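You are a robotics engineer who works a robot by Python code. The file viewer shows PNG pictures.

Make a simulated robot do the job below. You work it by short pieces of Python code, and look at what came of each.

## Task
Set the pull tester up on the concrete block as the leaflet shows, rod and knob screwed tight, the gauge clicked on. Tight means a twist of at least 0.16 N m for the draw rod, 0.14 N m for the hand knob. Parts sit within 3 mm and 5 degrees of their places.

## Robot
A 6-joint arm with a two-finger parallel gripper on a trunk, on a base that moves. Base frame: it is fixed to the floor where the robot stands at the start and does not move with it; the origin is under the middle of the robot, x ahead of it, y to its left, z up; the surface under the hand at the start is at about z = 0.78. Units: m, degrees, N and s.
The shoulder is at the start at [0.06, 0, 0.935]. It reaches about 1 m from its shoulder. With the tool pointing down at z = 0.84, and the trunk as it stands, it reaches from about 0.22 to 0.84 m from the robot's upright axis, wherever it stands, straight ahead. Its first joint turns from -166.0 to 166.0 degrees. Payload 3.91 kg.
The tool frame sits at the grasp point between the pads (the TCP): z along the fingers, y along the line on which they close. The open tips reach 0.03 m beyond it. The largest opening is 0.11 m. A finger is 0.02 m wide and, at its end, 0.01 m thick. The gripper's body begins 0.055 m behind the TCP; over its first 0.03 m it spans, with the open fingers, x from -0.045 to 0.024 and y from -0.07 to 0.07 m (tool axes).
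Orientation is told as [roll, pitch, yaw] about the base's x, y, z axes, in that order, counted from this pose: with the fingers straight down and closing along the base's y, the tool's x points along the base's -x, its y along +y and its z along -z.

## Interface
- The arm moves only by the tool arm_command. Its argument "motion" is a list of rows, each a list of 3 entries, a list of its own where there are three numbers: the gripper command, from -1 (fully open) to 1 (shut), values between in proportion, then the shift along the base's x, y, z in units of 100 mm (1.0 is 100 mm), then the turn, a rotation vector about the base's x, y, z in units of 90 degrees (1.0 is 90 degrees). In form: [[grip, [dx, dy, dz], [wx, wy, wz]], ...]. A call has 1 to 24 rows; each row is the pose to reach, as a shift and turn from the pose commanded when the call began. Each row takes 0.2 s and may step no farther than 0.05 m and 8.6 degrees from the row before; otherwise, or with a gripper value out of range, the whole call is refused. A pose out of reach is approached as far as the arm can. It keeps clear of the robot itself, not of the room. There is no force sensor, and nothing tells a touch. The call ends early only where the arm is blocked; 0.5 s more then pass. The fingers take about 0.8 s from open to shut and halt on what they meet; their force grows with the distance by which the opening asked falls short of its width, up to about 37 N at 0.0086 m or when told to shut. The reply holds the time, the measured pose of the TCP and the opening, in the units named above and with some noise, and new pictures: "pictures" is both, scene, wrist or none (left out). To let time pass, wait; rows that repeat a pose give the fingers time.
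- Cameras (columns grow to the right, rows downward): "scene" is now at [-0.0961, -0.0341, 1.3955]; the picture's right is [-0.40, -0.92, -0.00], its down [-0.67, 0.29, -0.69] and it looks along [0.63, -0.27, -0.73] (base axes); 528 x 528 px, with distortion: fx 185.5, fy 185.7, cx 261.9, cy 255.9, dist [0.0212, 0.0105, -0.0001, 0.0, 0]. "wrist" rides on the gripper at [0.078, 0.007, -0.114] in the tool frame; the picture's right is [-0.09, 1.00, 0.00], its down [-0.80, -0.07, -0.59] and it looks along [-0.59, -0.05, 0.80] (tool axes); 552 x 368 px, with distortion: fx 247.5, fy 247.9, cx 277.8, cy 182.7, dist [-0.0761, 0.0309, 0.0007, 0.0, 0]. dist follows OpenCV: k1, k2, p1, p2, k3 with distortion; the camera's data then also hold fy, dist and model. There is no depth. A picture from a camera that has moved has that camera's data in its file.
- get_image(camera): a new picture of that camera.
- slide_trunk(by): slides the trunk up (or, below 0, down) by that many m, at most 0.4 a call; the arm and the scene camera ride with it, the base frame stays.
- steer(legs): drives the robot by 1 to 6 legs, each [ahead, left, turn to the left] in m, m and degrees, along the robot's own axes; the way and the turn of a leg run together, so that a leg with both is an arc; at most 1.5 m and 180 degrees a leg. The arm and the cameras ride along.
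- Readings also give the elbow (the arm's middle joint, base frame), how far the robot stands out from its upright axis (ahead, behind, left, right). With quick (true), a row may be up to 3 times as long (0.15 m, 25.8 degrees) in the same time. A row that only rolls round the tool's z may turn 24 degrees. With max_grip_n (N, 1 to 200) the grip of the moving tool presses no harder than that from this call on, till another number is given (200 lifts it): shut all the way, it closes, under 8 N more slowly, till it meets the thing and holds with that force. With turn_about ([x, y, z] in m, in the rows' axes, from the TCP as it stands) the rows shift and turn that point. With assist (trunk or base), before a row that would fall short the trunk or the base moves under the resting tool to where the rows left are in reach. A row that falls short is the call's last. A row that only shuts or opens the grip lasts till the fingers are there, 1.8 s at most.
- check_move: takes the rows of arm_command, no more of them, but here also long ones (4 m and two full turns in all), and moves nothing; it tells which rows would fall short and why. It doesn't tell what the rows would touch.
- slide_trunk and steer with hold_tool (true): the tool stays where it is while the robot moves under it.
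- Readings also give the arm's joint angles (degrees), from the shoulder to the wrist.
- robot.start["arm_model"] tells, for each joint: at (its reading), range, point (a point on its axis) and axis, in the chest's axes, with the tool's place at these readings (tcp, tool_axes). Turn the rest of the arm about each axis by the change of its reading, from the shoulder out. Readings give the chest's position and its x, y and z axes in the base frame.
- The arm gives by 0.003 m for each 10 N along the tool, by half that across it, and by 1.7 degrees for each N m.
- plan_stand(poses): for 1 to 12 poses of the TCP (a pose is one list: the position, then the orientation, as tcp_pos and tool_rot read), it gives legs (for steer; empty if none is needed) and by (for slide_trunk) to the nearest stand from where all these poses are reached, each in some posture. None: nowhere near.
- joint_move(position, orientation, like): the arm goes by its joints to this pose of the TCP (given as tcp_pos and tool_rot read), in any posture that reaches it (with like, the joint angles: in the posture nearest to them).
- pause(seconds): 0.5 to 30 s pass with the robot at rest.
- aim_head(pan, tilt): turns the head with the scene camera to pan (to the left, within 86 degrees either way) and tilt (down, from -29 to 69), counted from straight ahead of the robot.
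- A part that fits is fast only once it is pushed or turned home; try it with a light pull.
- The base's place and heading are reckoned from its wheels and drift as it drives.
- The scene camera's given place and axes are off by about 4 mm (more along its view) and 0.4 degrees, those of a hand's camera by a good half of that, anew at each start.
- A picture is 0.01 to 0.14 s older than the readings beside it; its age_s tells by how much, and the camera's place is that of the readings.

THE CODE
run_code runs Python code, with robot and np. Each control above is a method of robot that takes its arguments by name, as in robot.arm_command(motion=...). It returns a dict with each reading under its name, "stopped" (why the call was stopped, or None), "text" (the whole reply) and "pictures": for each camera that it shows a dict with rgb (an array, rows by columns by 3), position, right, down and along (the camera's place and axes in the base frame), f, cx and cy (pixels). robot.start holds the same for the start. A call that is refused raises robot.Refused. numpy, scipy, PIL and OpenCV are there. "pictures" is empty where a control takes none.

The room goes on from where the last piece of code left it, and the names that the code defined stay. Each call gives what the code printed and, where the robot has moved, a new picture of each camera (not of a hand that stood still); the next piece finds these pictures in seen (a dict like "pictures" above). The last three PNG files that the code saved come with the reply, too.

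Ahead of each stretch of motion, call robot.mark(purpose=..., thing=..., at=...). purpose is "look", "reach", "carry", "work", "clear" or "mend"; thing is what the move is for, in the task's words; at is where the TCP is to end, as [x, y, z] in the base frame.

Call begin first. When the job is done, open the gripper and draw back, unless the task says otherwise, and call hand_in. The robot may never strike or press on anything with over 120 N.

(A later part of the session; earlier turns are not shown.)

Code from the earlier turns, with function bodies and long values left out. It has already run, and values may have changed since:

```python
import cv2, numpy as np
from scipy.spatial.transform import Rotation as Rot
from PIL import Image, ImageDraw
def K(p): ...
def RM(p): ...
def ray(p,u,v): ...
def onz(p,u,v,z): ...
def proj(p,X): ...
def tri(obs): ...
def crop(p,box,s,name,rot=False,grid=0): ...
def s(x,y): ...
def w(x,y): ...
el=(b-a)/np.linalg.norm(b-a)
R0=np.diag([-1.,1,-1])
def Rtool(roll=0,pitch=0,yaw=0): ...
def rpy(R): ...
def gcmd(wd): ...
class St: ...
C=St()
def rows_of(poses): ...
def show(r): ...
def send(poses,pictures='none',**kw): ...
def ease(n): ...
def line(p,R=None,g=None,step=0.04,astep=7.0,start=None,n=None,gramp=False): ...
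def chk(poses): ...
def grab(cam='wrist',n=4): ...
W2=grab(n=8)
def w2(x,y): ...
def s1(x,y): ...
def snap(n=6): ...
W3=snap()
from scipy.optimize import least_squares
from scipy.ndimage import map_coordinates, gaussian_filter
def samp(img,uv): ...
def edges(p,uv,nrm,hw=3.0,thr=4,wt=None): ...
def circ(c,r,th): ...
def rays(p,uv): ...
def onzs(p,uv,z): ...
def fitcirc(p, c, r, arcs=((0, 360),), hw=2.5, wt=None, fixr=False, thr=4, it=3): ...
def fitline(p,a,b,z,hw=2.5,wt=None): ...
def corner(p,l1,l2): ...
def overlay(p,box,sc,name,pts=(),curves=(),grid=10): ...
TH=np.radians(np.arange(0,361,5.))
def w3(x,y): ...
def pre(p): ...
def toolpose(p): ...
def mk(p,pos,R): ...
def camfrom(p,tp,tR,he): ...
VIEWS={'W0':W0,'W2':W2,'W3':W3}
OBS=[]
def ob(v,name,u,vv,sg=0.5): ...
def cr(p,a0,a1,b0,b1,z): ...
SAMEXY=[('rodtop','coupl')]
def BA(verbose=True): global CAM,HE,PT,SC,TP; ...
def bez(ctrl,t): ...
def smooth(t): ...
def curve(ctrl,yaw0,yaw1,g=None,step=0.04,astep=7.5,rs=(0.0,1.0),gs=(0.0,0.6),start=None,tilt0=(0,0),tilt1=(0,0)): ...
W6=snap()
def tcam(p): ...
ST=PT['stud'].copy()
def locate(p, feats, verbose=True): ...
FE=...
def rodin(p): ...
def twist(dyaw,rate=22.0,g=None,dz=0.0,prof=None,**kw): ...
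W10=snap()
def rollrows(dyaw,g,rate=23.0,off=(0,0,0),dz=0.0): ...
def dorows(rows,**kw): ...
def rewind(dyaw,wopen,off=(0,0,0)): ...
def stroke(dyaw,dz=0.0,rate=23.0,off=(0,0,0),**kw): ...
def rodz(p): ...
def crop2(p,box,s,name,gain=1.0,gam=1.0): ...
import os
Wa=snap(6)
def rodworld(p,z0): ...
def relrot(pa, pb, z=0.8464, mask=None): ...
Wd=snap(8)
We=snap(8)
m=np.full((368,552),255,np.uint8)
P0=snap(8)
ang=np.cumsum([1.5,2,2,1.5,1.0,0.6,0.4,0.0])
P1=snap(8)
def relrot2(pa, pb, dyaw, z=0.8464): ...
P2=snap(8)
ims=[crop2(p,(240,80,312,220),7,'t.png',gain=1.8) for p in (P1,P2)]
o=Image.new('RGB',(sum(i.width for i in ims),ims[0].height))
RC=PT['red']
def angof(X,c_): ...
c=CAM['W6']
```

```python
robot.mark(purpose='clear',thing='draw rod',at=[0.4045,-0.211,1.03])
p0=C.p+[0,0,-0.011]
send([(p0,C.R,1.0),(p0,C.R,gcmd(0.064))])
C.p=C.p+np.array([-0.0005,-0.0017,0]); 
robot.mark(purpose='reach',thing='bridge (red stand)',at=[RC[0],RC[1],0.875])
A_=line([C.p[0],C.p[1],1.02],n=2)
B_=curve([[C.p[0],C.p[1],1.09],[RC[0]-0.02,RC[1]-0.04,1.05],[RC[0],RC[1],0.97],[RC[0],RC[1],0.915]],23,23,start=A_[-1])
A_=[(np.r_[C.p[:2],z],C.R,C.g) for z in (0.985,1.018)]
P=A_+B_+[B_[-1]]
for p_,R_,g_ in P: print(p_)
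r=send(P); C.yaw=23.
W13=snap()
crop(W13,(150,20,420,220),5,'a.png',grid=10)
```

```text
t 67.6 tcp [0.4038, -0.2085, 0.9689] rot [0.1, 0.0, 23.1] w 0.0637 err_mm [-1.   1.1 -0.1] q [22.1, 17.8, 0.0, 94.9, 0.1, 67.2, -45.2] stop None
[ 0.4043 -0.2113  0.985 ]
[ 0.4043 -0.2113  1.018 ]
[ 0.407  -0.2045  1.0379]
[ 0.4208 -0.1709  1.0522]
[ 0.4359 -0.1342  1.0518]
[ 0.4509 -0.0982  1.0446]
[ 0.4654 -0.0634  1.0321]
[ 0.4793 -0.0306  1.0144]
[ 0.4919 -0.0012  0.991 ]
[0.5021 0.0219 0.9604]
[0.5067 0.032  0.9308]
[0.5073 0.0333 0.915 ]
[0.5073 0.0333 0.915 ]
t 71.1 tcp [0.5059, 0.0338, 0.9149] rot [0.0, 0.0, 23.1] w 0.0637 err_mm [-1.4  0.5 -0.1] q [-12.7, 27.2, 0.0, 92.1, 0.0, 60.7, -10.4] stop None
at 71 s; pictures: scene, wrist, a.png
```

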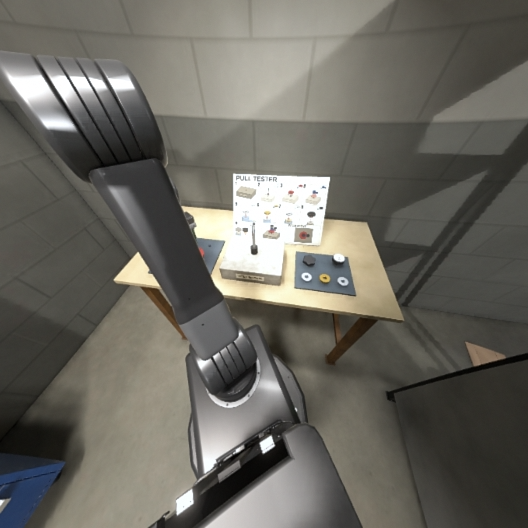

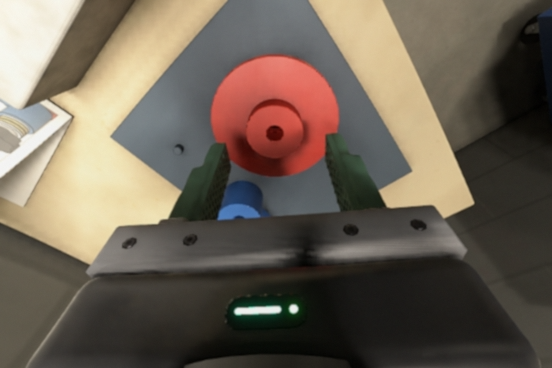

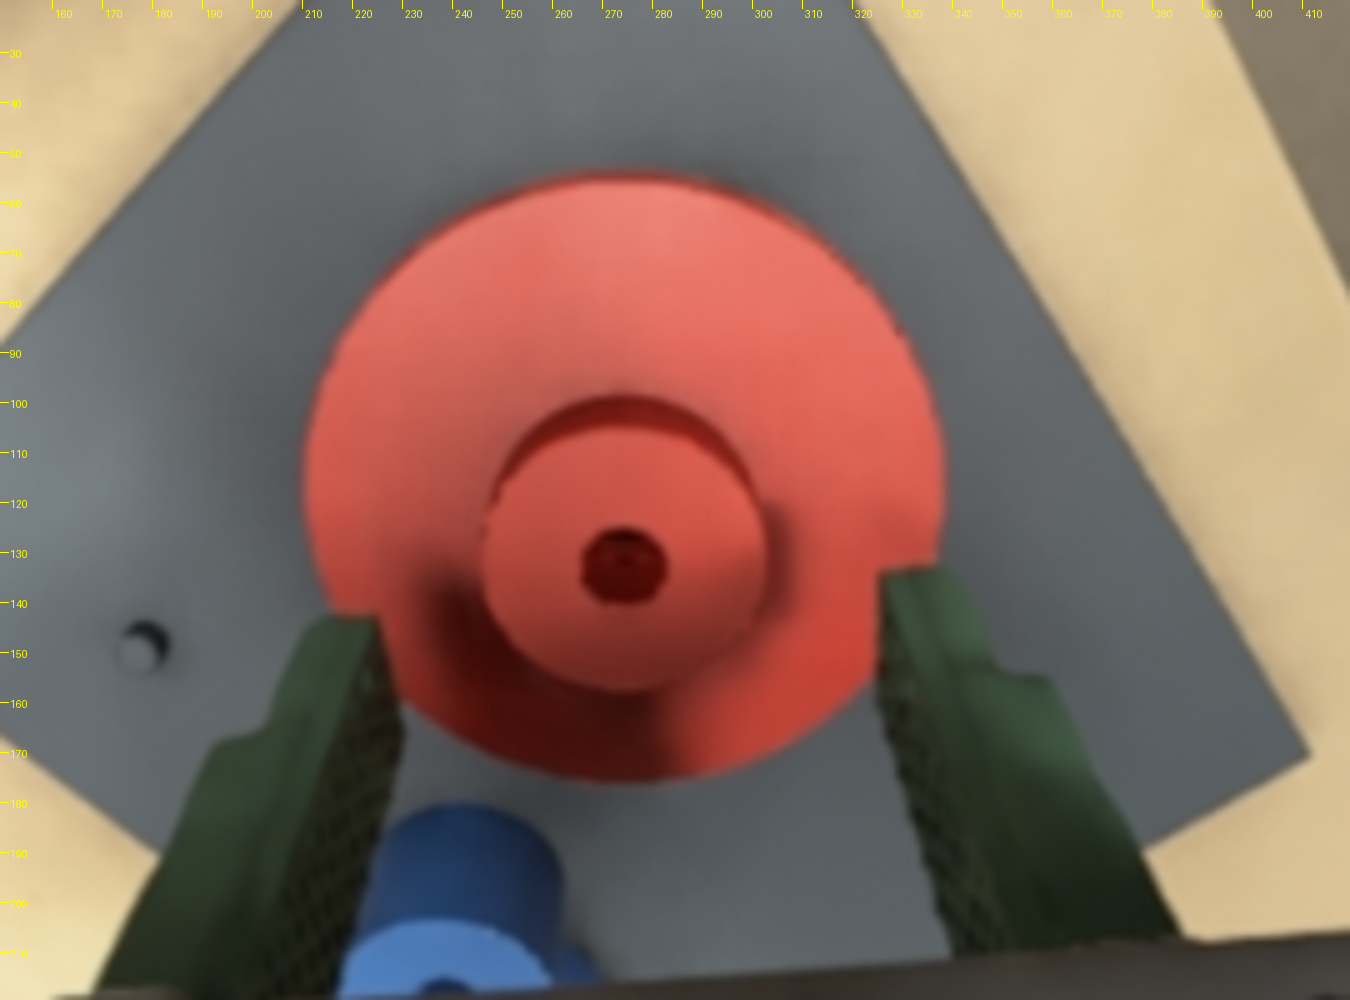

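```python
POLY=[['mA','mB','mC','mD'],['LFR','LFL','LBL','LBR'],['bFR','bFL','bBL','bBR']]
def visible(uv,wd):
    u,v=uv[...,0],uv[...,1]
    fing=(v>128)&(np.abs(u-276)<wd/2*1650+28+(v-130)*0.45)&(np.abs(u-276)>wd/2*1500-12)
    return (u>4)&(u<547)&(v>4)&(v<222-(u-130)*0.06-6)&~fing
def autocorner(c,n,wd,L=0.05):
    poly=[p for p in POLY if n in p][0]; i=poly.index(n); ls=[]
    for j in (i-1,(i+1)%4):
        d=PT[poly[j]]-PT[n]; d/=np.linalg.norm(d)
        X=PT[n]+np.linspace(0.004,L,30)[:,None]*d; 
        if ((X-c['position'])@c['along']).min()<0.05: return None
        uv=proj(c,X); ok=visible(uv,wd)
        if ok.sum()<22 or not ok[:6].any(): return None
        tg=proj(c,X+d*1e-4)-uv; nr=np.c_[tg[:,1],-tg[:,0]]; nr/=np.linalg.norm(nr,axis=1)[:,None]
        ctr=np.mean([PT[q] for q in poly],0); out=PT[n]-ctr; out-=d*(out@d); out/=np.linalg.norm(out)
        nr*=np.sign(((proj(c,X+out*1e-3)-uv)*nr).sum(1))[:,None]
        facing=(c['position']-PT[n])@out>0
        if n[0]=='b': wt=(0,0,-1)
        else: wt=(-1,-1,-1) if facing else (1,1,1)
        e,k=edges(c,uv[ok],nr[ok],3.0,2,wt)
        if k.sum()<15: return None
        Y=onzs(c,e[k],PT[n][2])[:,:2]; nn=out[:2]; off=(Y-PT[n][:2])@nn
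        if np.median(np.abs(off-np.median(off)))>0.0005: return None
        ls.append((nn,np.median(off)))
    dx=np.linalg.solve([l[0] for l in ls],[l[1] for l in ls])
    return proj(c,PT[n]+np.r_[dx,0])[0]
def setob(v,n,uv,sg):
    OBS[:]=[o for o in OBS if not(o[0]==v and o[1]==n)]; ob(v,n,float(uv[0]),float(uv[1]),sg)
def addview(v,p,circles=(),corners=None):
    VIEWS[v]=p; c=CAM[v] if v in CAM else camfrom(p,*toolpose(p),HE); got=[]
    for n in (sum(POLY,[]) if corners is None else corners):
        uv=autocorner(c,n,p.get('w',0.11))
        if uv is not None: setob(v,n,uv,0.35); got.append((n,np.round(uv-proj(c,PT[n])[0],1).tolist()))
    for n in circles:
        r_,kw=FE[n]
        try: f=fitcirc(c,PT[n],r_,**kw)
        except Exception: continue
        if f['rms']<0.5: setob(v,n,f['uv'],0.3); got.append((n,np.round(f['uv']-proj(c,PT[n])[0],1).tolist(),round(f['r']*1e3,1)))
    print(v,got)
for v in ('W0','W2','W3','W4','W6'): addview(v,VIEWS[v])
addview('W13',W13,['red'])
addview('W10',W10,['wL','wR','br'])
addview('We',We); addview('P2',P2); addview('Wa',Wa,['red','wL','br'])
PT['cpl']=np.array([0.405,-0.2107,0.8815]); PT['rtop']=np.array([0.405,-0.2107,0.9875])
for v in ('We','P2','Wa'):
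    c=camfrom(VIEWS[v],*toolpose(VIEWS[v]),HE)
    fb=fitcirc(c,PT['cpl'],0.0143,arcs=((-15,50),(130,195)),wt=(1,1,1),fixr=True,thr=1.5); setob(v,'cpl',fb['uv'],0.4)
    try:
        fc=fitcirc(c,PT['rtop'],0.0055,arcs=((50,130),),wt=(1,1,1),fixr=True,thr=2,hw=3.5); setob(v,'rtop',fc['uv'],0.6); print(v,fb['c'],fc['c'])
    except Exception: print(v,fb['c'])
SAMEXY+=[('cpl','rtop'),('cpl','stud')]
BA()
```

```text
W0 [('mA', [0.5, 2.0]), ('mB', [-0.4, 1.4]), ('mC', [0.3, 0.4]), ('mD', [1.3, 0.9]), ('LFR', [-1.0, 1.5]), ('bFL', [0.9, 0.3])]
W2 [('mC', [0.5, 0.9]), ('LBR', [0.5, 0.5]), ('bBR', [0.9, 0.1])]
W3 [('LFL', [0.5, 0.2]), ('LBR', [0.3, 2.2])]
W4 [('LBR', [0.6, 2.3])]
W6 [('mB', [-0.2, 0.5]), ('LFR', [-0.7, 0.2]), ('LFL', [0.0, 0.2]), ('LBR', [-0.6, 0.2]), ('bFR', [0.0, -0.0]), ('bBL', [-0.2, 0.0])]
W13 [('LFL', [1.4, -0.4]), ('LBR', [0.6, -0.1]), ('red', [-0.4, 0.1], np.float64(6.8))]
W10 [('mB', [-1.0, 0.4]), ('mC', [-0.7, -0.4]), ('LFR', [-1.5, 0.3]), ('bFL', [-1.4, -0.2]), ('bBR', [-1.1, -0.4]), ('wL', [-0.8, 0.2], np.float64(19.5)), ('wR', [-1.0, 0.2], np.float64(19.4)), ('br', [-1.0, 0.1], np.float64(19.4))]
We [('LFR', [0.6, 1.1]), ('bFL', [-0.5, 1.4]), ('bBR', [0.5, 1.1])]
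P2 [('LFR', [0.1, 0.8]), ('bFL', [-0.4, 1.9]), ('bBR', [1.0, 1.7])]
Wa [('mB', [-0.8, 0.8]), ('LFR', [-0.2, 1.0]), ('LFL', [0.9, 1.2]), ('bFR', [-0.5, 0.5]), ('red', [0.9, 1.1], np.float64(6.7)), ('wL', [-0.8, 0.3], np.float64(19.5)), ('br', [-1.1, 0.3], np.float64(19.4))]
We [ 0.4061 -0.2105  0.8815] [ 0.405  -0.2099  0.9875]
P2 [ 0.4063 -0.2104  0.8815] [ 0.4052 -0.2105  0.9875]
Wa [ 0.4039 -0.2093  0.8815] [ 0.4046 -0.2102  0.9875]
he mm [ 2.6352  1.135  -0.267 ] deg [-0.1906 -0.1108  0.129 ] sd [0.4875 0.3168 1.0398] [0.0567 0.097  0.0931] fing [0.0094 0.0298] cost 44.1790844487909 307
LBL [0.7348 0.0857 0.7866] [1.7 1.7 1.3] [('S', 1.1, -0.2), ('W3', 0.1, 0.2)]
LBR [ 0.5976 -0.1306  0.7865] [0.5 0.4 1.2] [('S', 0.1, -0.0), ('W2', 0.2, -0.1), ('W3', 0.1, -0.6), ('W4', -0.1, -0.3), ('W6', -0.3, 0.1), ('W13', 0.1, 0.6)]
LFL [0.534  0.2151 0.7866] [0.8 1.  1.3] [('S', -0.5, -0.1), ('W0', 0.1, -0.5), ('W3', 0.1, -0.1), ('W6', 0.1, 0.2), ('W13', -0.2, 0.2), ('Wa', -0.0, 0.1)]
LFR [ 0.3954 -0.0037  0.7869] [0.5 0.5 1.2] [('S', 0.2, 0.2), ('W4', 0.1, 0.2), ('W3', -0.2, 0.4), ('W0', 1.0, -0.9), ('W6', 0.4, -0.1), ('W10', 0.4, 0.2), ('We', -0.4, -0.2), ('P2', -0.0, 0.2), ('Wa', 0.2, -0.1)]
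bBL [ 0.5513 -0.1638  0.8468] [0.5 0.5 1.3] [('W2', -0.1, 0.1), ('W6', -0.0, 0.0)]
bBR [ 0.4245 -0.3629  0.8467] [0.4 0.6 1.2] [('W0', -0.5, 1.3), ('W2', -0.2, 0.2), ('W10', -0.1, 0.1), ('We', 0.0, 0.1), ('P2', -0.0, -0.1)]
bFL [ 0.3852 -0.0582  0.8469] [0.5 0.7 1.2] [('S', -0.1, -0.3), ('W0', -1.2, 0.2), ('W10', -0.2, -0.2), ('We', 0.2, -0.0), ('P2', 0.0, -0.4)]
bFR [ 0.2585 -0.2569  0.8468] [0.8 0.5 1.2] [('S', -0.4, 0.4), ('W0', -0.1, 0.5), ('W6', -0.0, 0.1), ('Wa', 0.1, -0.0)]
blue [0.6324 0.0297 0.8309] [1.2 1.7 2.5] [('S', -0.1, 0.6), ('W0', -0.3, 0.4), ('W3', 0.3, -0.1), ('W6', -0.1, -0.1)]
br [ 0.2071 -0.4282  0.8036] [0.9 0.7 1.4] [('S', 0.3, 0.6), ('W0', -0.1, 0.2), ('W6', -0.0, 0.1), ('W10', 0.1, -0.1), ('Wa', -0.0, 0.0)]
coupl [ 0.5871 -0.0541  0.8186] [0.7 0.7 2. ] [('W2', -0.1, -0.2), ('W4', -0.0, -0.0), ('W3', 0.0, 0.3)]
cpl [ 0.405  -0.2106  0.8839] [0.3 0.3 1.3] [('We', 0.5, 0.1), ('P2', 0.1, 0.1), ('Wa', 0.1, -0.2)]
gauge [ 0.259  -0.5327  0.8234] [2.7 1.3 5.2] [('S', 0.0, 0.0), ('W0', 0.0, 0.0)]
knob [ 0.3092 -0.4231  0.81  ] [0.8 1.  1.8] [('S', 0.4, 0.3), ('W0', 0.0, 0.1), ('W2', 0.0, -0.0)]
mA [ 0.1064 -0.4972  0.7866] [0.9 0.9 1.3] [('S', -0.1, -0.5), ('W0', 0.0, -0.0)]
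mB [ 0.2282 -0.305   0.7867] [0.7 0.5 1.3] [('S', -0.1, -0.5), ('W0', 0.8, -0.4), ('W6', -0.0, -0.1), ('W10', 0.1, -0.1), ('Wa', 0.0, -0.1)]
mC [ 0.3955 -0.4117  0.7866] [0.6 0.6 1.2] [('S', 0.2, -0.1), ('W0', 0.1, 0.4), ('W2', 0.1, -0.1), ('W10', 0.1, 0.1)]
mD [ 0.2731 -0.6024  0.7867] [1.  1.  1.2] [('W2', 0.2, -0.0), ('S', -0.4, -0.1), ('W0', -0.1, -0.1)]
red [0.507  0.0328 0.8562] [0.5 0.5 1.2] [('S', 0.1, 0.3), ('W0', -0.1, 0.0), ('W4', 0.1, -0.1), ('W3', -0.0, 0.1), ('W6', -0.2, -0.1), ('W13', 0.0, -0.3), ('Wa', -0.3, -0.0)]
rodtop [ 0.5871 -0.0541  0.9243] [0.7 0.7 1.5] [('S', -0.3, -0.4), ('W0', 0.0, 1.0), ('W3', 0.0, -0.3), ('W4', -0.0, 0.1)]
rtop [ 0.4049 -0.2105  0.9877] [0.4 0.3 1.1] [('We', -0.9, -0.2), ('P2', 0.0, 0.1), ('Wa', -0.2, 0.0)]
stud [ 0.4051 -0.2106  0.8592] [0.3 0.3 1.5] [('S', -0.1, -0.4), ('W2', 0.0, -0.2), ('W6', 0.1, 0.0)]
wL [ 0.2446 -0.3692  0.7975] [0.7 0.6 1.4] [('S', 0.1, 0.4), ('W0', -0.1, 0.2), ('W6', 0.0, 0.0), ('W10', 0.0, -0.1), ('Wa', 0.0, 0.1)]
wR [ 0.1693 -0.4874  0.7975] [0.9 0.8 1.4] [('S', 0.2, 0.3), ('W0', -0.0, 0.1), ('W10', -0.0, -0.0)]
at 71 s; pictures: none, as the robot has not moved
```

```python
tp,tR=TP['W13']; print(tp,rpy(tR),C.p)
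RC=PT['red'].copy(); C.p=tp.copy()
robot.mark(purpose='reach',thing='bridge (red stand)',at=[RC[0],RC[1],0.877])
P=line([RC[0],RC[1],0.8772],g=gcmd(0.056),n=4,gramp=True)
r=send(P+[(P[-1][0],P[-1][1],1.0)]*1+[(P[-1][0],P[-1][1],1.0)])
W14=snap()
ct=tcam(W14)
def inhand_red(p,z=-0.021):
    ct=tcam(p)
    f=fitcirc(ct,[0,0,z],0.0068,hw=4)
    g=fitcirc(ct,[f['c'][0],f['c'][1],z-0.015],0.0515,arcs=((170,370),),hw=5,wt=(-1,0,0))
    print('hole',f['c']*1000,round(f['r']*1000,2),'disk',g['c']*1000,round(g['r']*1000,2),g['rms']); return f,g
f,g=inhand_red(W14)
overlay(W14,(180,50,380,220),6,'a.png',pts=[f['e'],g['e']])
```

```text
[0.5064 0.0338 0.9147] [ 0.0366 -0.1413 23.1429] [0.5073 0.0333 0.915 ]
t 73.5 tcp [0.5066, 0.0322, 0.8776] rot [0.0, 0.2, 22.9] w 0.0437 err_mm [-0.4 -0.6  0.4] q [-12.5, 30.7, 0.0, 94.2, 0.0, 55.2, -10.5] stop None
hole [  0.0429   0.1997 -21.    ] 6.79 disk [ -0.2831   0.3332 -36.    ] 51.12 0.13516235603664642
at 74 s; pictures: scene, wrist, a.png
```

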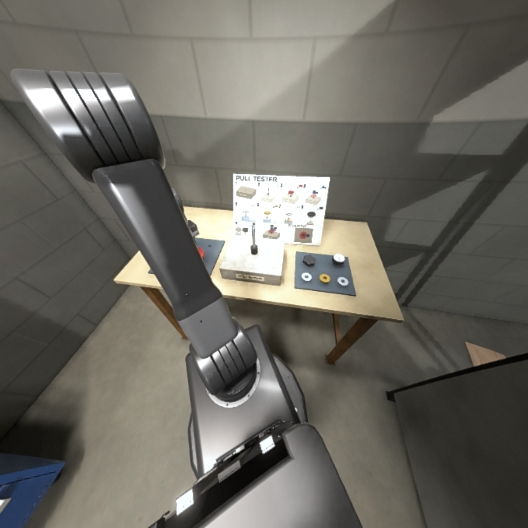

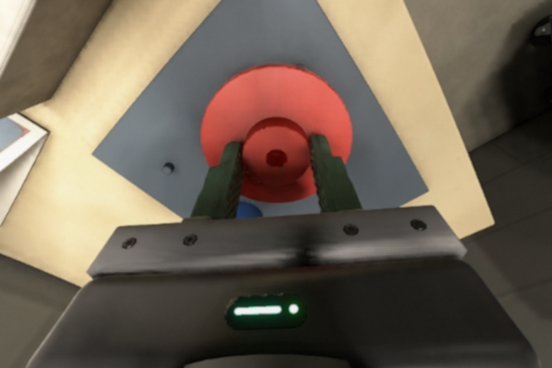

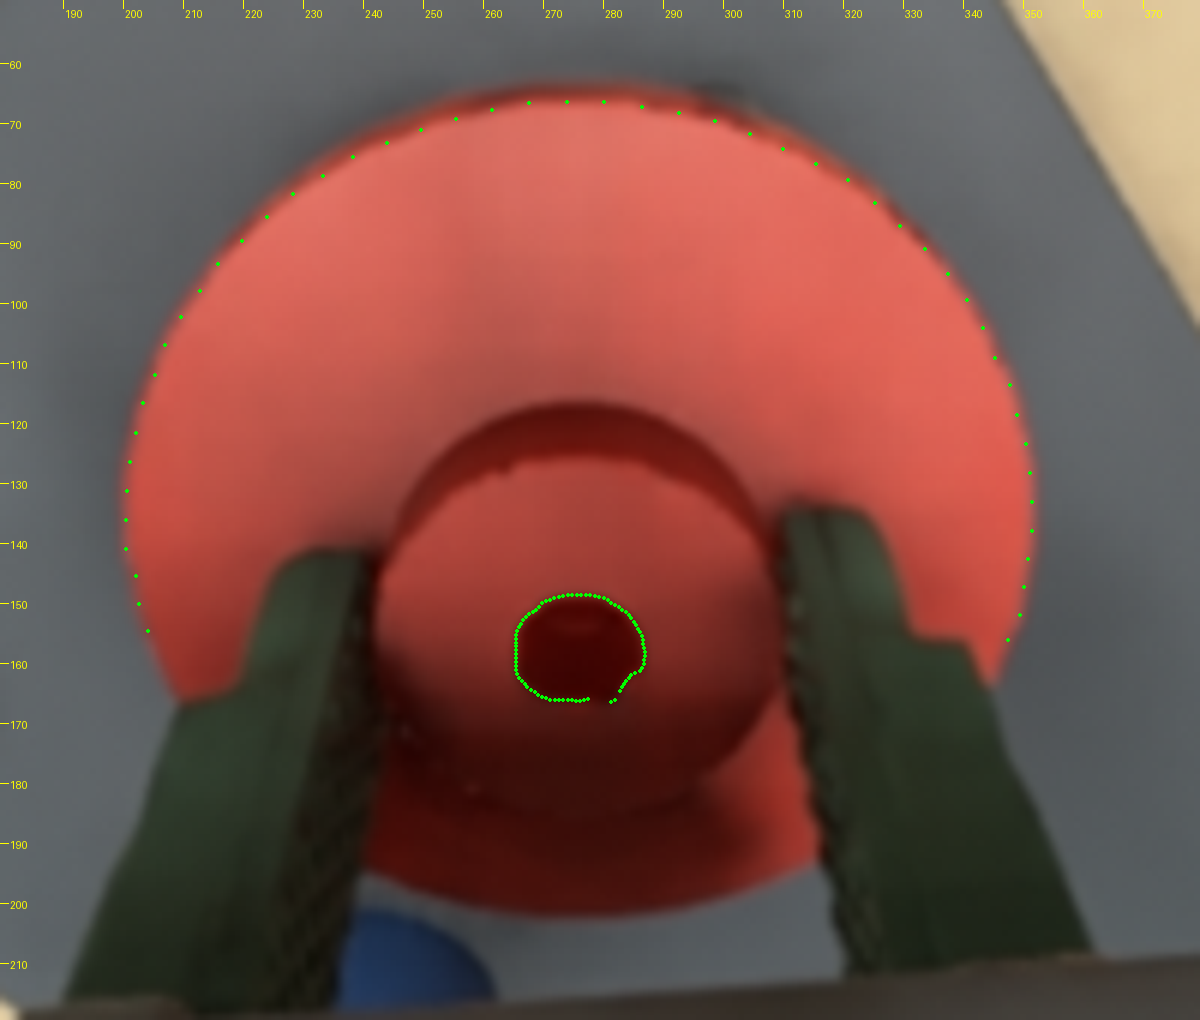

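```python
def locate(p,feats=(),verbose=True,corners=None):
    tp,tR=toolpose(p); c=camfrom(p,tp,tR,HE); ob_=[]
    for n in (sum(POLY,[]) if corners is None else corners):
        uv=autocorner(c,n,p.get('w',0.11))
        if uv is not None: ob_.append((n,uv))
    for n in feats:
        r_,kw=FE[n]
        if (PT[n]-c['position'])@c['along']<0.05: continue
        uv=proj(c,PT[n])[0]
        if not visible(uv,p.get('w',0.11)): continue
        try: f=fitcirc(c,PT[n],r_,**kw)
        except Exception as e: continue
        if f['rms']<0.5 and abs(f['r']-r_)<0.001: ob_.append((n,f['uv']))
    if not ob_:
        print('no landmarks; readings',tp); return tp,tR
    def res(d):
        c=camfrom(p,tp+d[:3],Rot.from_rotvec(d[3:]).as_matrix()@tR,HE)
        return np.r_[((proj(c,[PT[n] for n,_ in ob_])-[u for _,u in ob_])/0.35).ravel(),d[:3]/0.0006,d[3:5]/np.radians(0.1),d[5]/np.radians(0.15)]
    o=least_squares(res,np.zeros(6),loss='soft_l1',x_scale=0.001); d=o.x
    if verbose: print('seen',[n for n,_ in ob_],'res',np.round(o.fun[:-6]*0.35,1),'\n pose',tp+d[:3],rpy(Rot.from_rotvec(d[3:]).as_matrix()@tR),'readings',tp,rpy(tR))
    return tp+d[:3],Rot.from_rotvec(d[3:]).as_matrix()@tR
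AX=np.array([0.405,-0.2106,0.9877])
robot.mark(purpose='carry',thing='bridge (red stand)',at=[AX[0],AX[1],0.9374])
A_=curve([[RC[0],RC[1],1.02],[0.46,-0.08,1.13],[AX[0],AX[1],1.13],[AX[0],AX[1],1.06]],23,57,rs=(0.1,0.8),step=0.035)
P=A_+line([AX[0],AX[1],1.043],start=A_[-1],n=2); P+=[P[-1]]
for p_,R_,g_ in P: print(p_,round(np.hypot(*(p_-AX)[:2]),3),rpy(R_)[2].round(1))
chk(P)
```

```text
[0.5067 0.0321 0.895 ] 0.263 23.0
[0.5045 0.0269 0.9301] 0.257 23.0
[0.5002 0.0165 0.9638] 0.246 24.9
[0.4939 0.0014 0.9953] 0.23 27.8
[ 0.4858 -0.0179  1.0241] 0.209 31.3
[ 0.4762 -0.0409  1.0494] 0.184 35.4
[ 0.4652 -0.0671  1.0708] 0.156 39.9
[ 0.4531 -0.0959  1.0877] 0.124 44.7
[ 0.4401 -0.127   1.099 ] 0.091 49.6
[ 0.4265 -0.1595  1.1028] 0.055 54.1
[ 0.4132 -0.1911  1.0946] 0.021 57.0
[ 0.4059 -0.2084  1.0739] 0.002 57.0
[ 0.405  -0.2106  1.06  ] 0.0 57.0
[ 0.405  -0.2106  1.0515] 0.0 57.0
[ 0.405  -0.2106  1.043 ] 0.0 57.0
[ 0.405  -0.2106  1.043 ] 0.0 57.0
every row is in reach
at 74 s; pictures: scene, wrist
```

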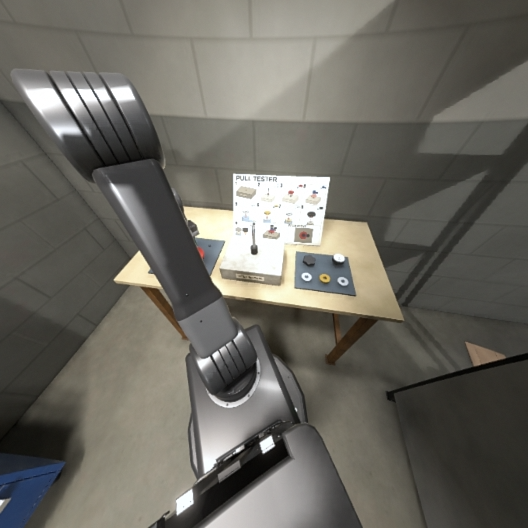

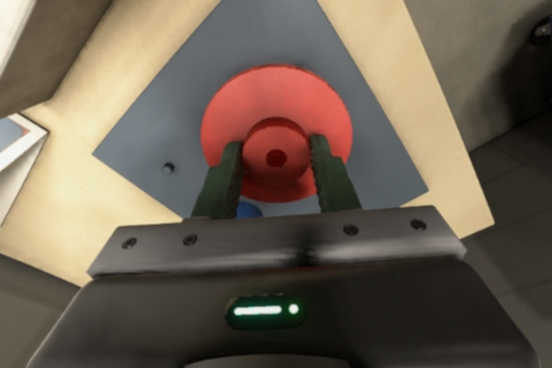

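```python
r=send(P); C.yaw=57.
W15=snap(); S15=grab('scene',6)
f,g=inhand_red(W15)
tp,tR=locate(W15,['blue'])
print('hole - rod mm',(tp+tR@R0.T@np.array([f['c'][0],f['c'][1],-0.047])-AX)*1000)
crop(S15,(215,180,295,290),9,'a.png')
```

```text
t 77.5 tcp [0.4065, -0.21, 1.0439] rot [0.2, -0.1, 57.0] w 0.0437 err_mm [1.5 0.6 0.9] q [22.1, 13.9, 0.0, 86.6, 0.2, 79.6, -79.2] stop None
hole [  0.059   0.37  -21.   ] 6.84 disk [  1.5946   0.2672 -36.    ] 52.72 0.38209217658304445
no landmarks; readings [ 0.4071 -0.2098  1.0433]
hole - rod mm [1.7495 1.2152 8.5809]
at 78 s; pictures: scene, wrist, a.png
```

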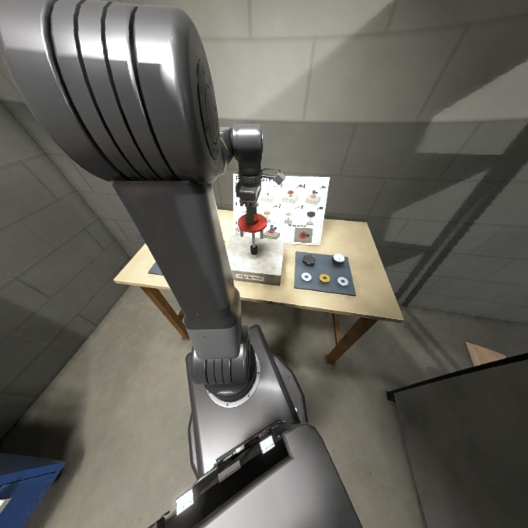

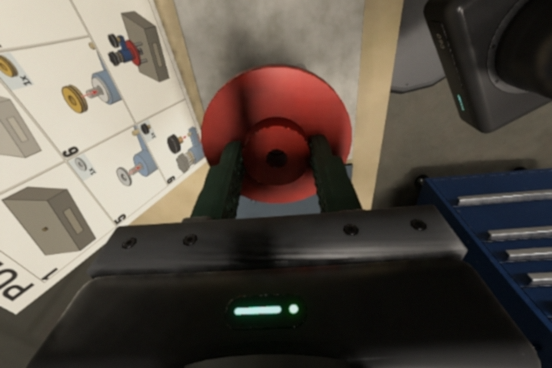

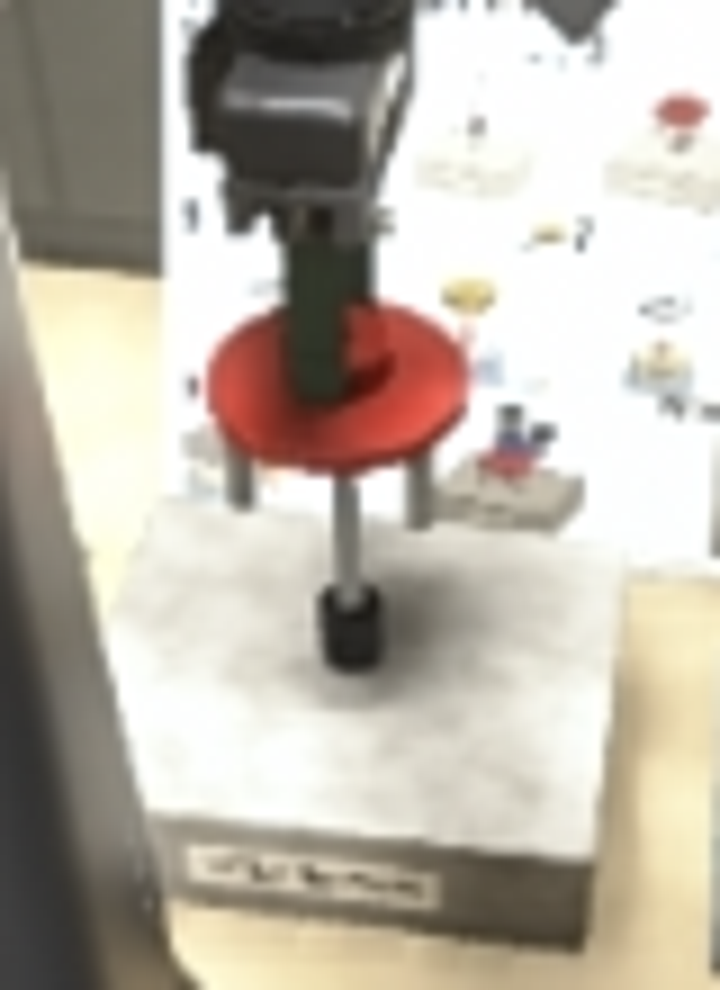

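```python
EF=np.array([np.cos(np.radians(-32.5)),np.sin(np.radians(-32.5)),0]); EL=np.array([-EF[1],EF[0],0])
def hpass(p):
    if 'hp' not in p:
        g=np.log(np.asarray(p['rgb'],np.float32).mean(2)+10); p['hp']=cv2.GaussianBlur(g,(0,0),1.0)-cv2.GaussianBlur(g,(0,0),5)
    return p['hp']
def blockedge_pts(c,wd,extra=None):
    out=[]; poly=POLY[2]; ctr=np.mean([PT[q] for q in poly],0)
    for i in range(4):
        A,B=PT[poly[i]],PT[poly[(i+1)%4]]; d=(B-A)/np.linalg.norm(B-A); o_=A-ctr; o_-=d*(o_@d); o_/=np.linalg.norm(o_)
        X=A+(B-A)*np.linspace(0.03,0.97,60)[:,None]; X=X[(X-c['position'])@c['along']>0.05]
        if not len(X): continue
        uv=proj(c,X); ok=visible(uv,wd)
        if extra: ok&=extra(uv)
        if ok.sum()<5: continue
        X=X[ok];uv=uv[ok]; tg=proj(c,X+d*1e-4)-uv; nr=np.c_[tg[:,1],-tg[:,0]]; nr/=np.linalg.norm(nr,axis=1)[:,None]; nr*=np.sign(((proj(c,X+o_*1e-3)-uv)*nr).sum(1))[:,None]
        e,k=edges(c,uv,nr,3.0,2,(0,0,-1))
        if k.sum()>4:
            off=(onzs(c,e[k],A[2])-A)@o_; out.append((poly[i],poly[(i+1)%4],o_,np.median(off),np.std(off),k.sum()))
    return out
tp,tR=toolpose(W15); c=camfrom(W15,tp,tR,HE)
for o_ in blockedge_pts(c,0.0437,lambda uv:np.hypot(uv[:,0]-276,uv[:,1]-135)>82): print(o_)
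# texture: ortho-pictures of the block top from two views
def ortho(c,sc=0.0005):
    a_,b_=np.meshgrid(np.arange(-0.12,0.12,sc),np.arange(-0.14,0.14,sc))
    X=np.r_[AX[:2],0.8468]+a_.reshape(-1,1)*EF+b_.reshape(-1,1)*EL; U=proj(c,X).reshape(*a_.shape,2).astype(np.float32)
    return cv2.remap(np.asarray(c['rgb'],np.float32),U[...,0],U[...,1],cv2.INTER_CUBIC),U
oa,Ua=ortho(CAM['We']); ob2,Ub=ortho(c); oc,Uc=ortho(CAM['W6'])
Image.fromarray(np.clip(np.hstack([oa*1.4,ob2*1.4,oc]),0,255).astype(np.uint8)).save('a.png')
```

```text
('bFR', 'bFL', array([-0.8433,  0.5374,  0.0003]), np.float64(-4.845518647985635e-05), np.float64(0.00027683766779097296), np.int64(32))
('bBL', 'bBR', array([ 0.8436, -0.537 , -0.0003]), np.float64(-0.0010986340365422148), np.float64(0.00018026764909923442), np.int64(28))
at 78 s; pictures: a.png
```

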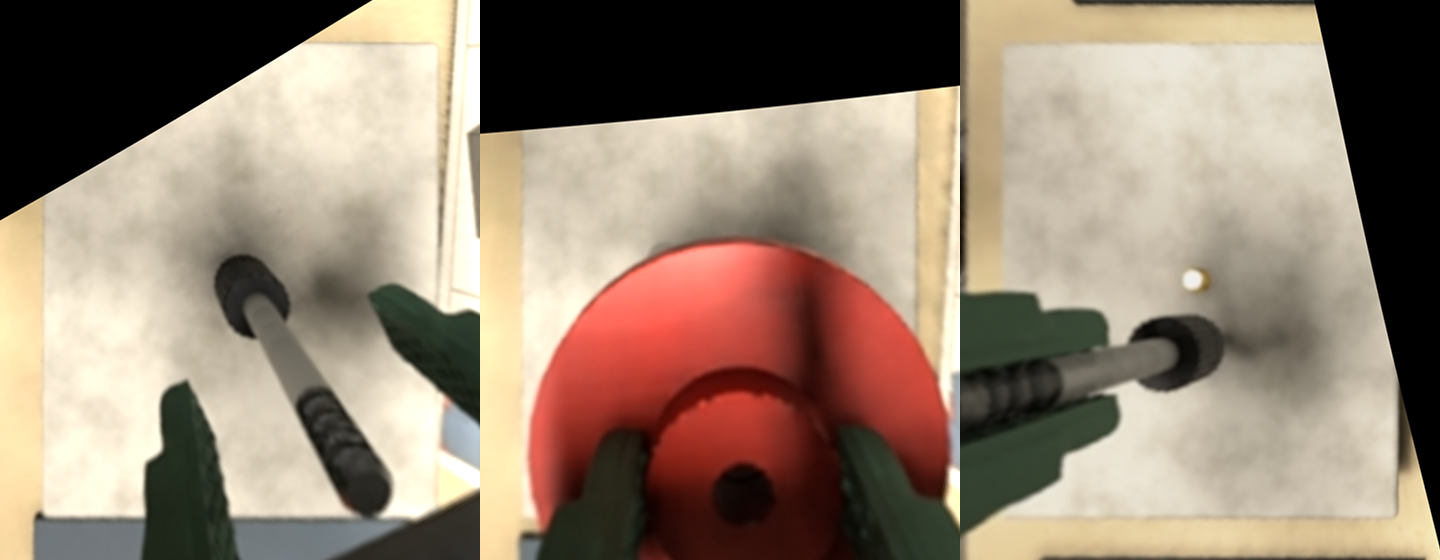

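```python
def texshift(oa,ob_,box):
    f=lambda o:(lambda g:cv2.GaussianBlur(g,(0,0),2.5)-cv2.GaussianBlur(g,(0,0),9))(np.log(o.mean(2).clip(1)+10))
    A,B=f(oa),f(ob_); x0,y0,x1,y1=box
    m=cv2.matchTemplate(A[y0-8:y1+8,x0-8:x1+8],B[y0:y1,x0:x1],cv2.TM_CCOEFF_NORMED); m2=cv2.resize(m,None,fx=10,fy=10,interpolation=cv2.INTER_CUBIC)
    j,i=np.unravel_index(m2.argmax(),m2.shape); d=(np.array([i,j])+0.5)/10-0.5-8
    print('corr',m.max().round(2),'true - assumed mm (EF,EL)',d*0.5)
texshift(oa,ob2,(70,175,230,220)); texshift(oc,ob2,(70,155,230,220)); texshift(oc,ob2,(230,135,410,200)); texshift(oa,ob2,(230,135,410,200))
```

```text
corr 0.11 true - assumed mm (EF,EL) [4.175 4.175]
corr 0.92 true - assumed mm (EF,EL) [-0.575 -0.825]
corr 0.04 true - assumed mm (EF,EL) [-4.175 -0.375]
corr 0.61 true - assumed mm (EF,EL) [ 0.775 -1.275]
at 78 s; pictures: none, as the robot has not moved
```

```python
C.p=np.array([AX[0]+0.0012,AX[1]+0.0003,1.0435])
P=[(np.array([AX[0],AX[1],z]),C.R,C.g) for z in (1.039,1.035,1.031,1.027,1.024)]
r=send(P)
W16=snap(); f,g=inhand_red(W16); print(toolpose(W16)[0],rpy(toolpose(W16)[1]))
crop2(W16,(190,50,370,215),5,'a.png',gain=1.8)
```

```text
t 79.0 tcp [0.4043, -0.2094, 1.0231] rot [0.1, -0.2, 57.1] w 0.0437 err_mm [-0.7  1.2 -0.9] q [22.1, 14.7, 0.0, 89.2, 0.2, 76.3, -79.2] stop None
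hole [  0.0639   0.4068 -21.    ] 6.84 disk [  0.4538   1.4767 -36.    ] 51.51 0.34540841037546827
[ 0.4049 -0.2099  1.0225] [ 0.2005 -0.2341 57.0388]
at 79 s; pictures: scene, wrist, a.png
```

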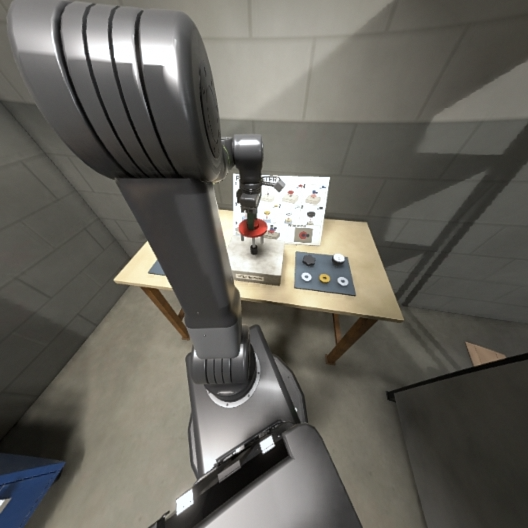

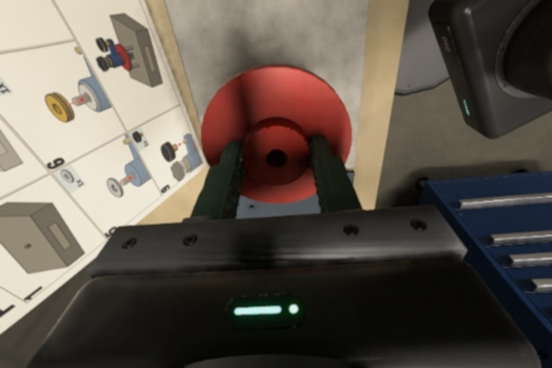

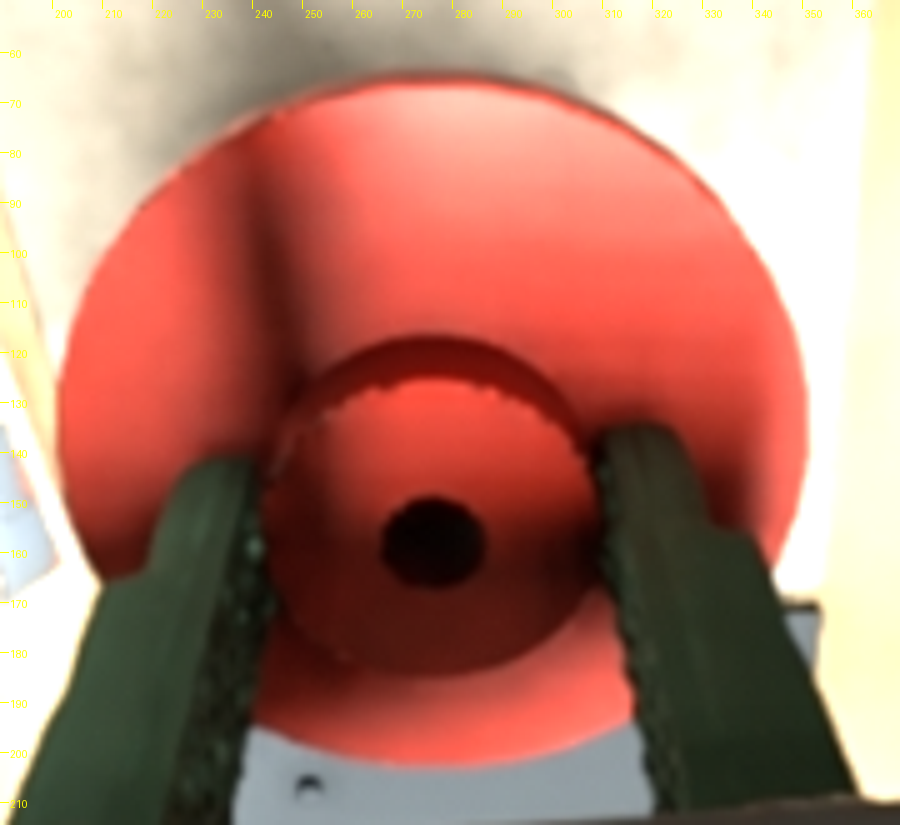

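```python
P=[(np.array([AX[0],AX[1]-0.0003,z]),C.R,C.g) for z in (1.016,1.002,0.986,0.970,0.956,0.946,0.941,0.938,0.9368)]
r=send(P)
W17=snap(); f,g=inhand_red(W17); locate(W17)
S17=grab('scene',6); crop(S17,(215,190,295,290),9,'a.png')
```

```text
t 81.1 tcp [0.4045, -0.2123, 0.9395] rot [-0.1, 0.0, 57.1] w 0.0437 err_mm [-0.5 -1.4  2.7] q [22.2, 20.3, 0.0, 97.3, 0.1, 62.4, -79.3] stop None
hole [  1.894   -0.0604 -21.    ] 8.66 disk [ -1.549    0.3658 -36.    ] 49.68 0.1670969749691521
no landmarks; readings [ 0.4048 -0.2115  0.9394]
at 81 s; pictures: scene, wrist, a.png
```

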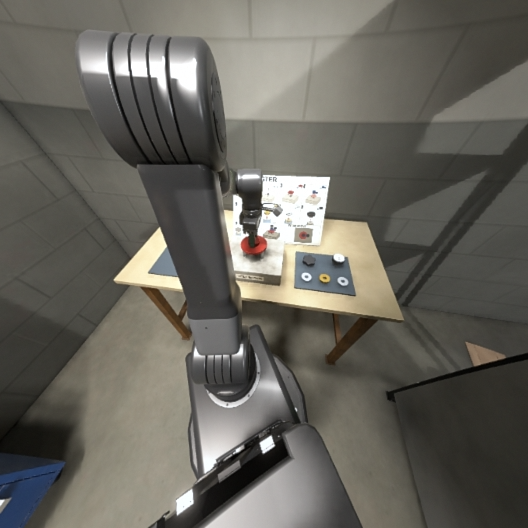

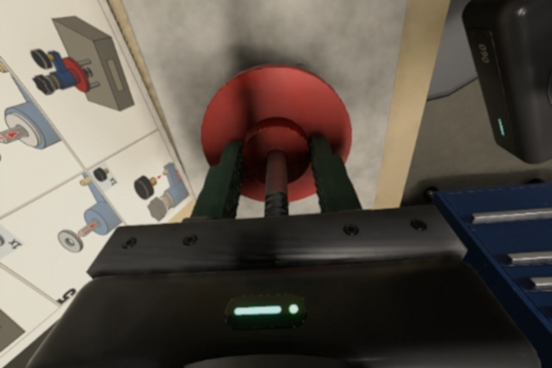

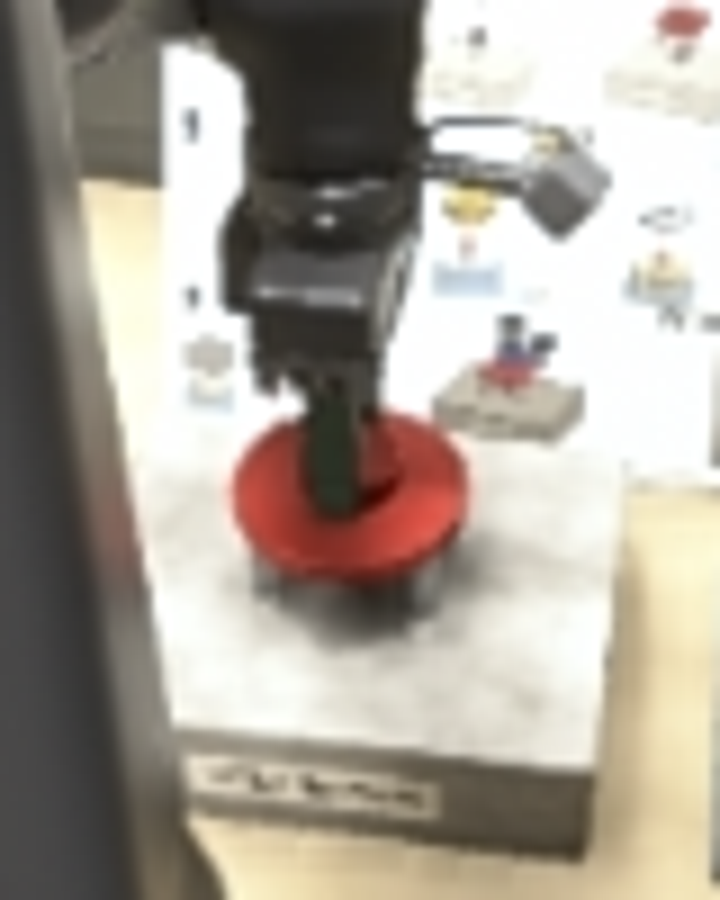

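```python
W17=snap(12)
c=camfrom(W17,*toolpose(W17),HE)
# flatten the leaflet
eu=np.array([0.5136,-0.6048,1.0503])-np.array([0.3828,-0.5376,0.79]); eu/=np.linalg.norm(eu)
def leaf(c,l0,l1,u0,u1,sc=0.0002):
    a_,b_=np.meshgrid(np.arange(l1,l0,-sc),np.arange(u1,u0,-sc))
    X=np.array([0.3828,-0.5376,0.79])+a_.reshape(-1,1)*el+b_.reshape(-1,1)*eu; U=proj(c,X).reshape(*a_.shape,2).astype(np.float32)
    return np.clip(cv2.remap(np.asarray(c['rgb'],np.float32),U[...,0],U[...,1],cv2.INTER_CUBIC)*1.3,0,255).astype(np.uint8)
Image.fromarray(leaf(c,0.15,0.40,-0.01,0.13)).save('a.png')
c3=CAM['W3']; BC=PT['blue']
print(tri([(c3,296.3,203),(CAM['S'],*s(303,352)[1:]),(CAM['W0'],*w(1471,737)[1:])]))
for z in (0.81,0.82,0.83): print(z,angof(onz(c3,296.3,203,z),BC))
crop(W3,(265,130,325,215),12,'b.png',grid=10)
```

```text
(array([0.6676, 0.0815, 0.8218]), [array([ 1.1, -1. ]), array([-0.3,  0.1]), array([-0.7,  0.8])])
0.81 (np.float64(54.6), np.float64(0.0749))
0.82 (np.float64(54.3), np.float64(0.066))
0.83 (np.float64(54.1), np.float64(0.0572))
at 81 s; pictures: a.png, b.png
```

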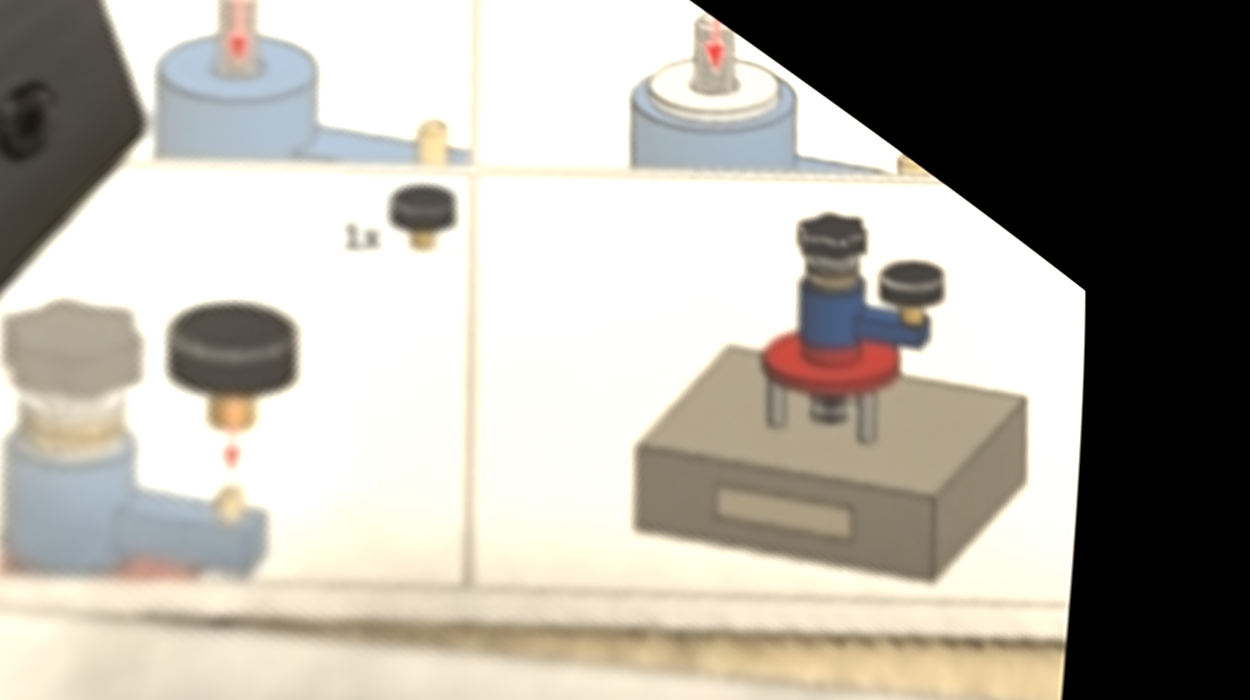

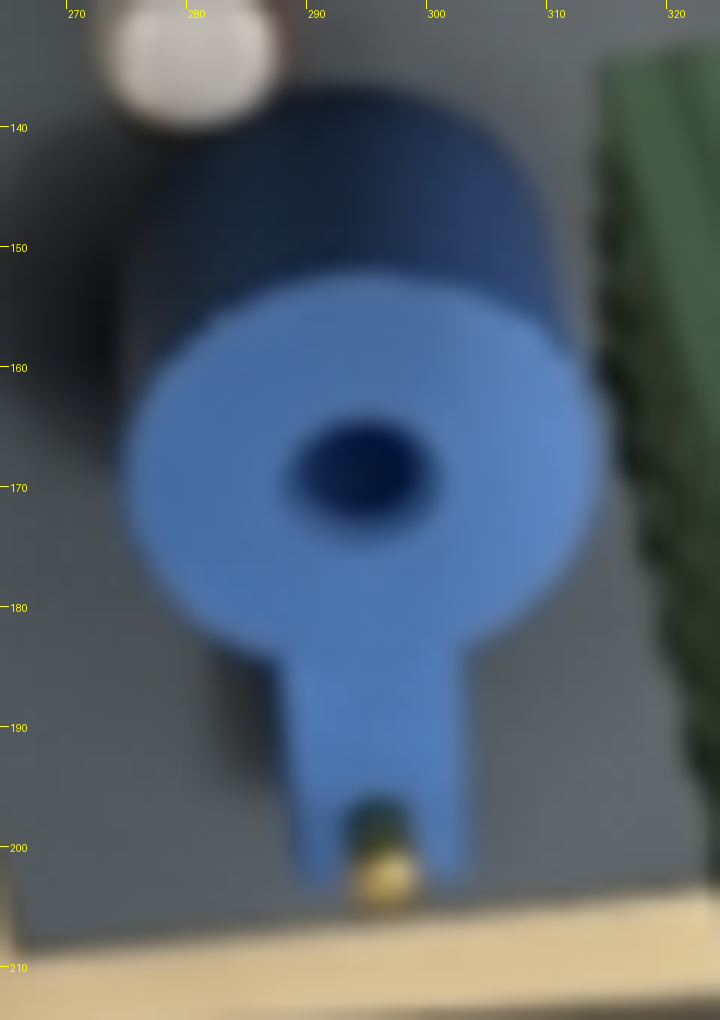

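```python
robot.mark(purpose='clear',thing='bridge (red stand)',at=[AX[0],AX[1],1.03])
send([(C.p.copy(),C.R,gcmd(0.072))])
robot.mark(purpose='reach',thing='load cell (blue)',at=[BC[0],BC[1],0.836])
A_=[(np.r_[C.p[:2],z],C.R,C.g) for z in (0.955,0.99,1.025)]
B_=curve([[C.p[0],C.p[1],1.09],[BC[0]-0.04,BC[1]-0.04,1.05],[BC[0],BC[1],0.95],[BC[0],BC[1],0.89]],57,54.5,start=A_[-1])
P=A_+B_+[B_[-1]]
for p_,R_,g_ in P: print(p_)
r=send(P); C.yaw=54.5
W18=snap(); S18=grab('scene',6)
crop(W18,(190,60,370,225),6,'a.png',grid=10); crop(S18,(215,190,295,290),9,'b.png')
```

```text
t 82.0 tcp [0.4038, -0.211, 0.9355] rot [0.0, 0.0, 57.1] w 0.0718 err_mm [-1.2 -0.1 -1.3] q [22.3, 20.5, 0.0, 97.6, 0.1, 61.9, -79.4] stop None
[ 0.405  -0.2109  0.955 ]
[ 0.405  -0.2109  0.99  ]
[ 0.405  -0.2109  1.025 ]
[ 0.4111 -0.2044  1.0414]
[ 0.4362 -0.1775  1.0529]
[ 0.4628 -0.1492  1.0531]
[ 0.4892 -0.1211  1.0481]
[ 0.5151 -0.0935  1.0393]
[ 0.5404 -0.0667  1.0269]
[ 0.5648 -0.041   1.0109]
[ 0.5877 -0.0169  0.9908]
[0.6081 0.0046 0.9657]
[0.6242 0.0213 0.9347]
[0.6314 0.0287 0.9055]
[0.6324 0.0297 0.89  ]
[0.6324 0.0297 0.89  ]
t 86.1 tcp [0.631, 0.0297, 0.8906] rot [0.3, 0.1, 54.6] w 0.0718 err_mm [-1.4 -0.   0.6] q [-9.5, 43.0, 0.0, 70.2, 0.0, 67.1, -45.0] stop None
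at 86 s; pictures: scene, wrist, a.png, b.png
```

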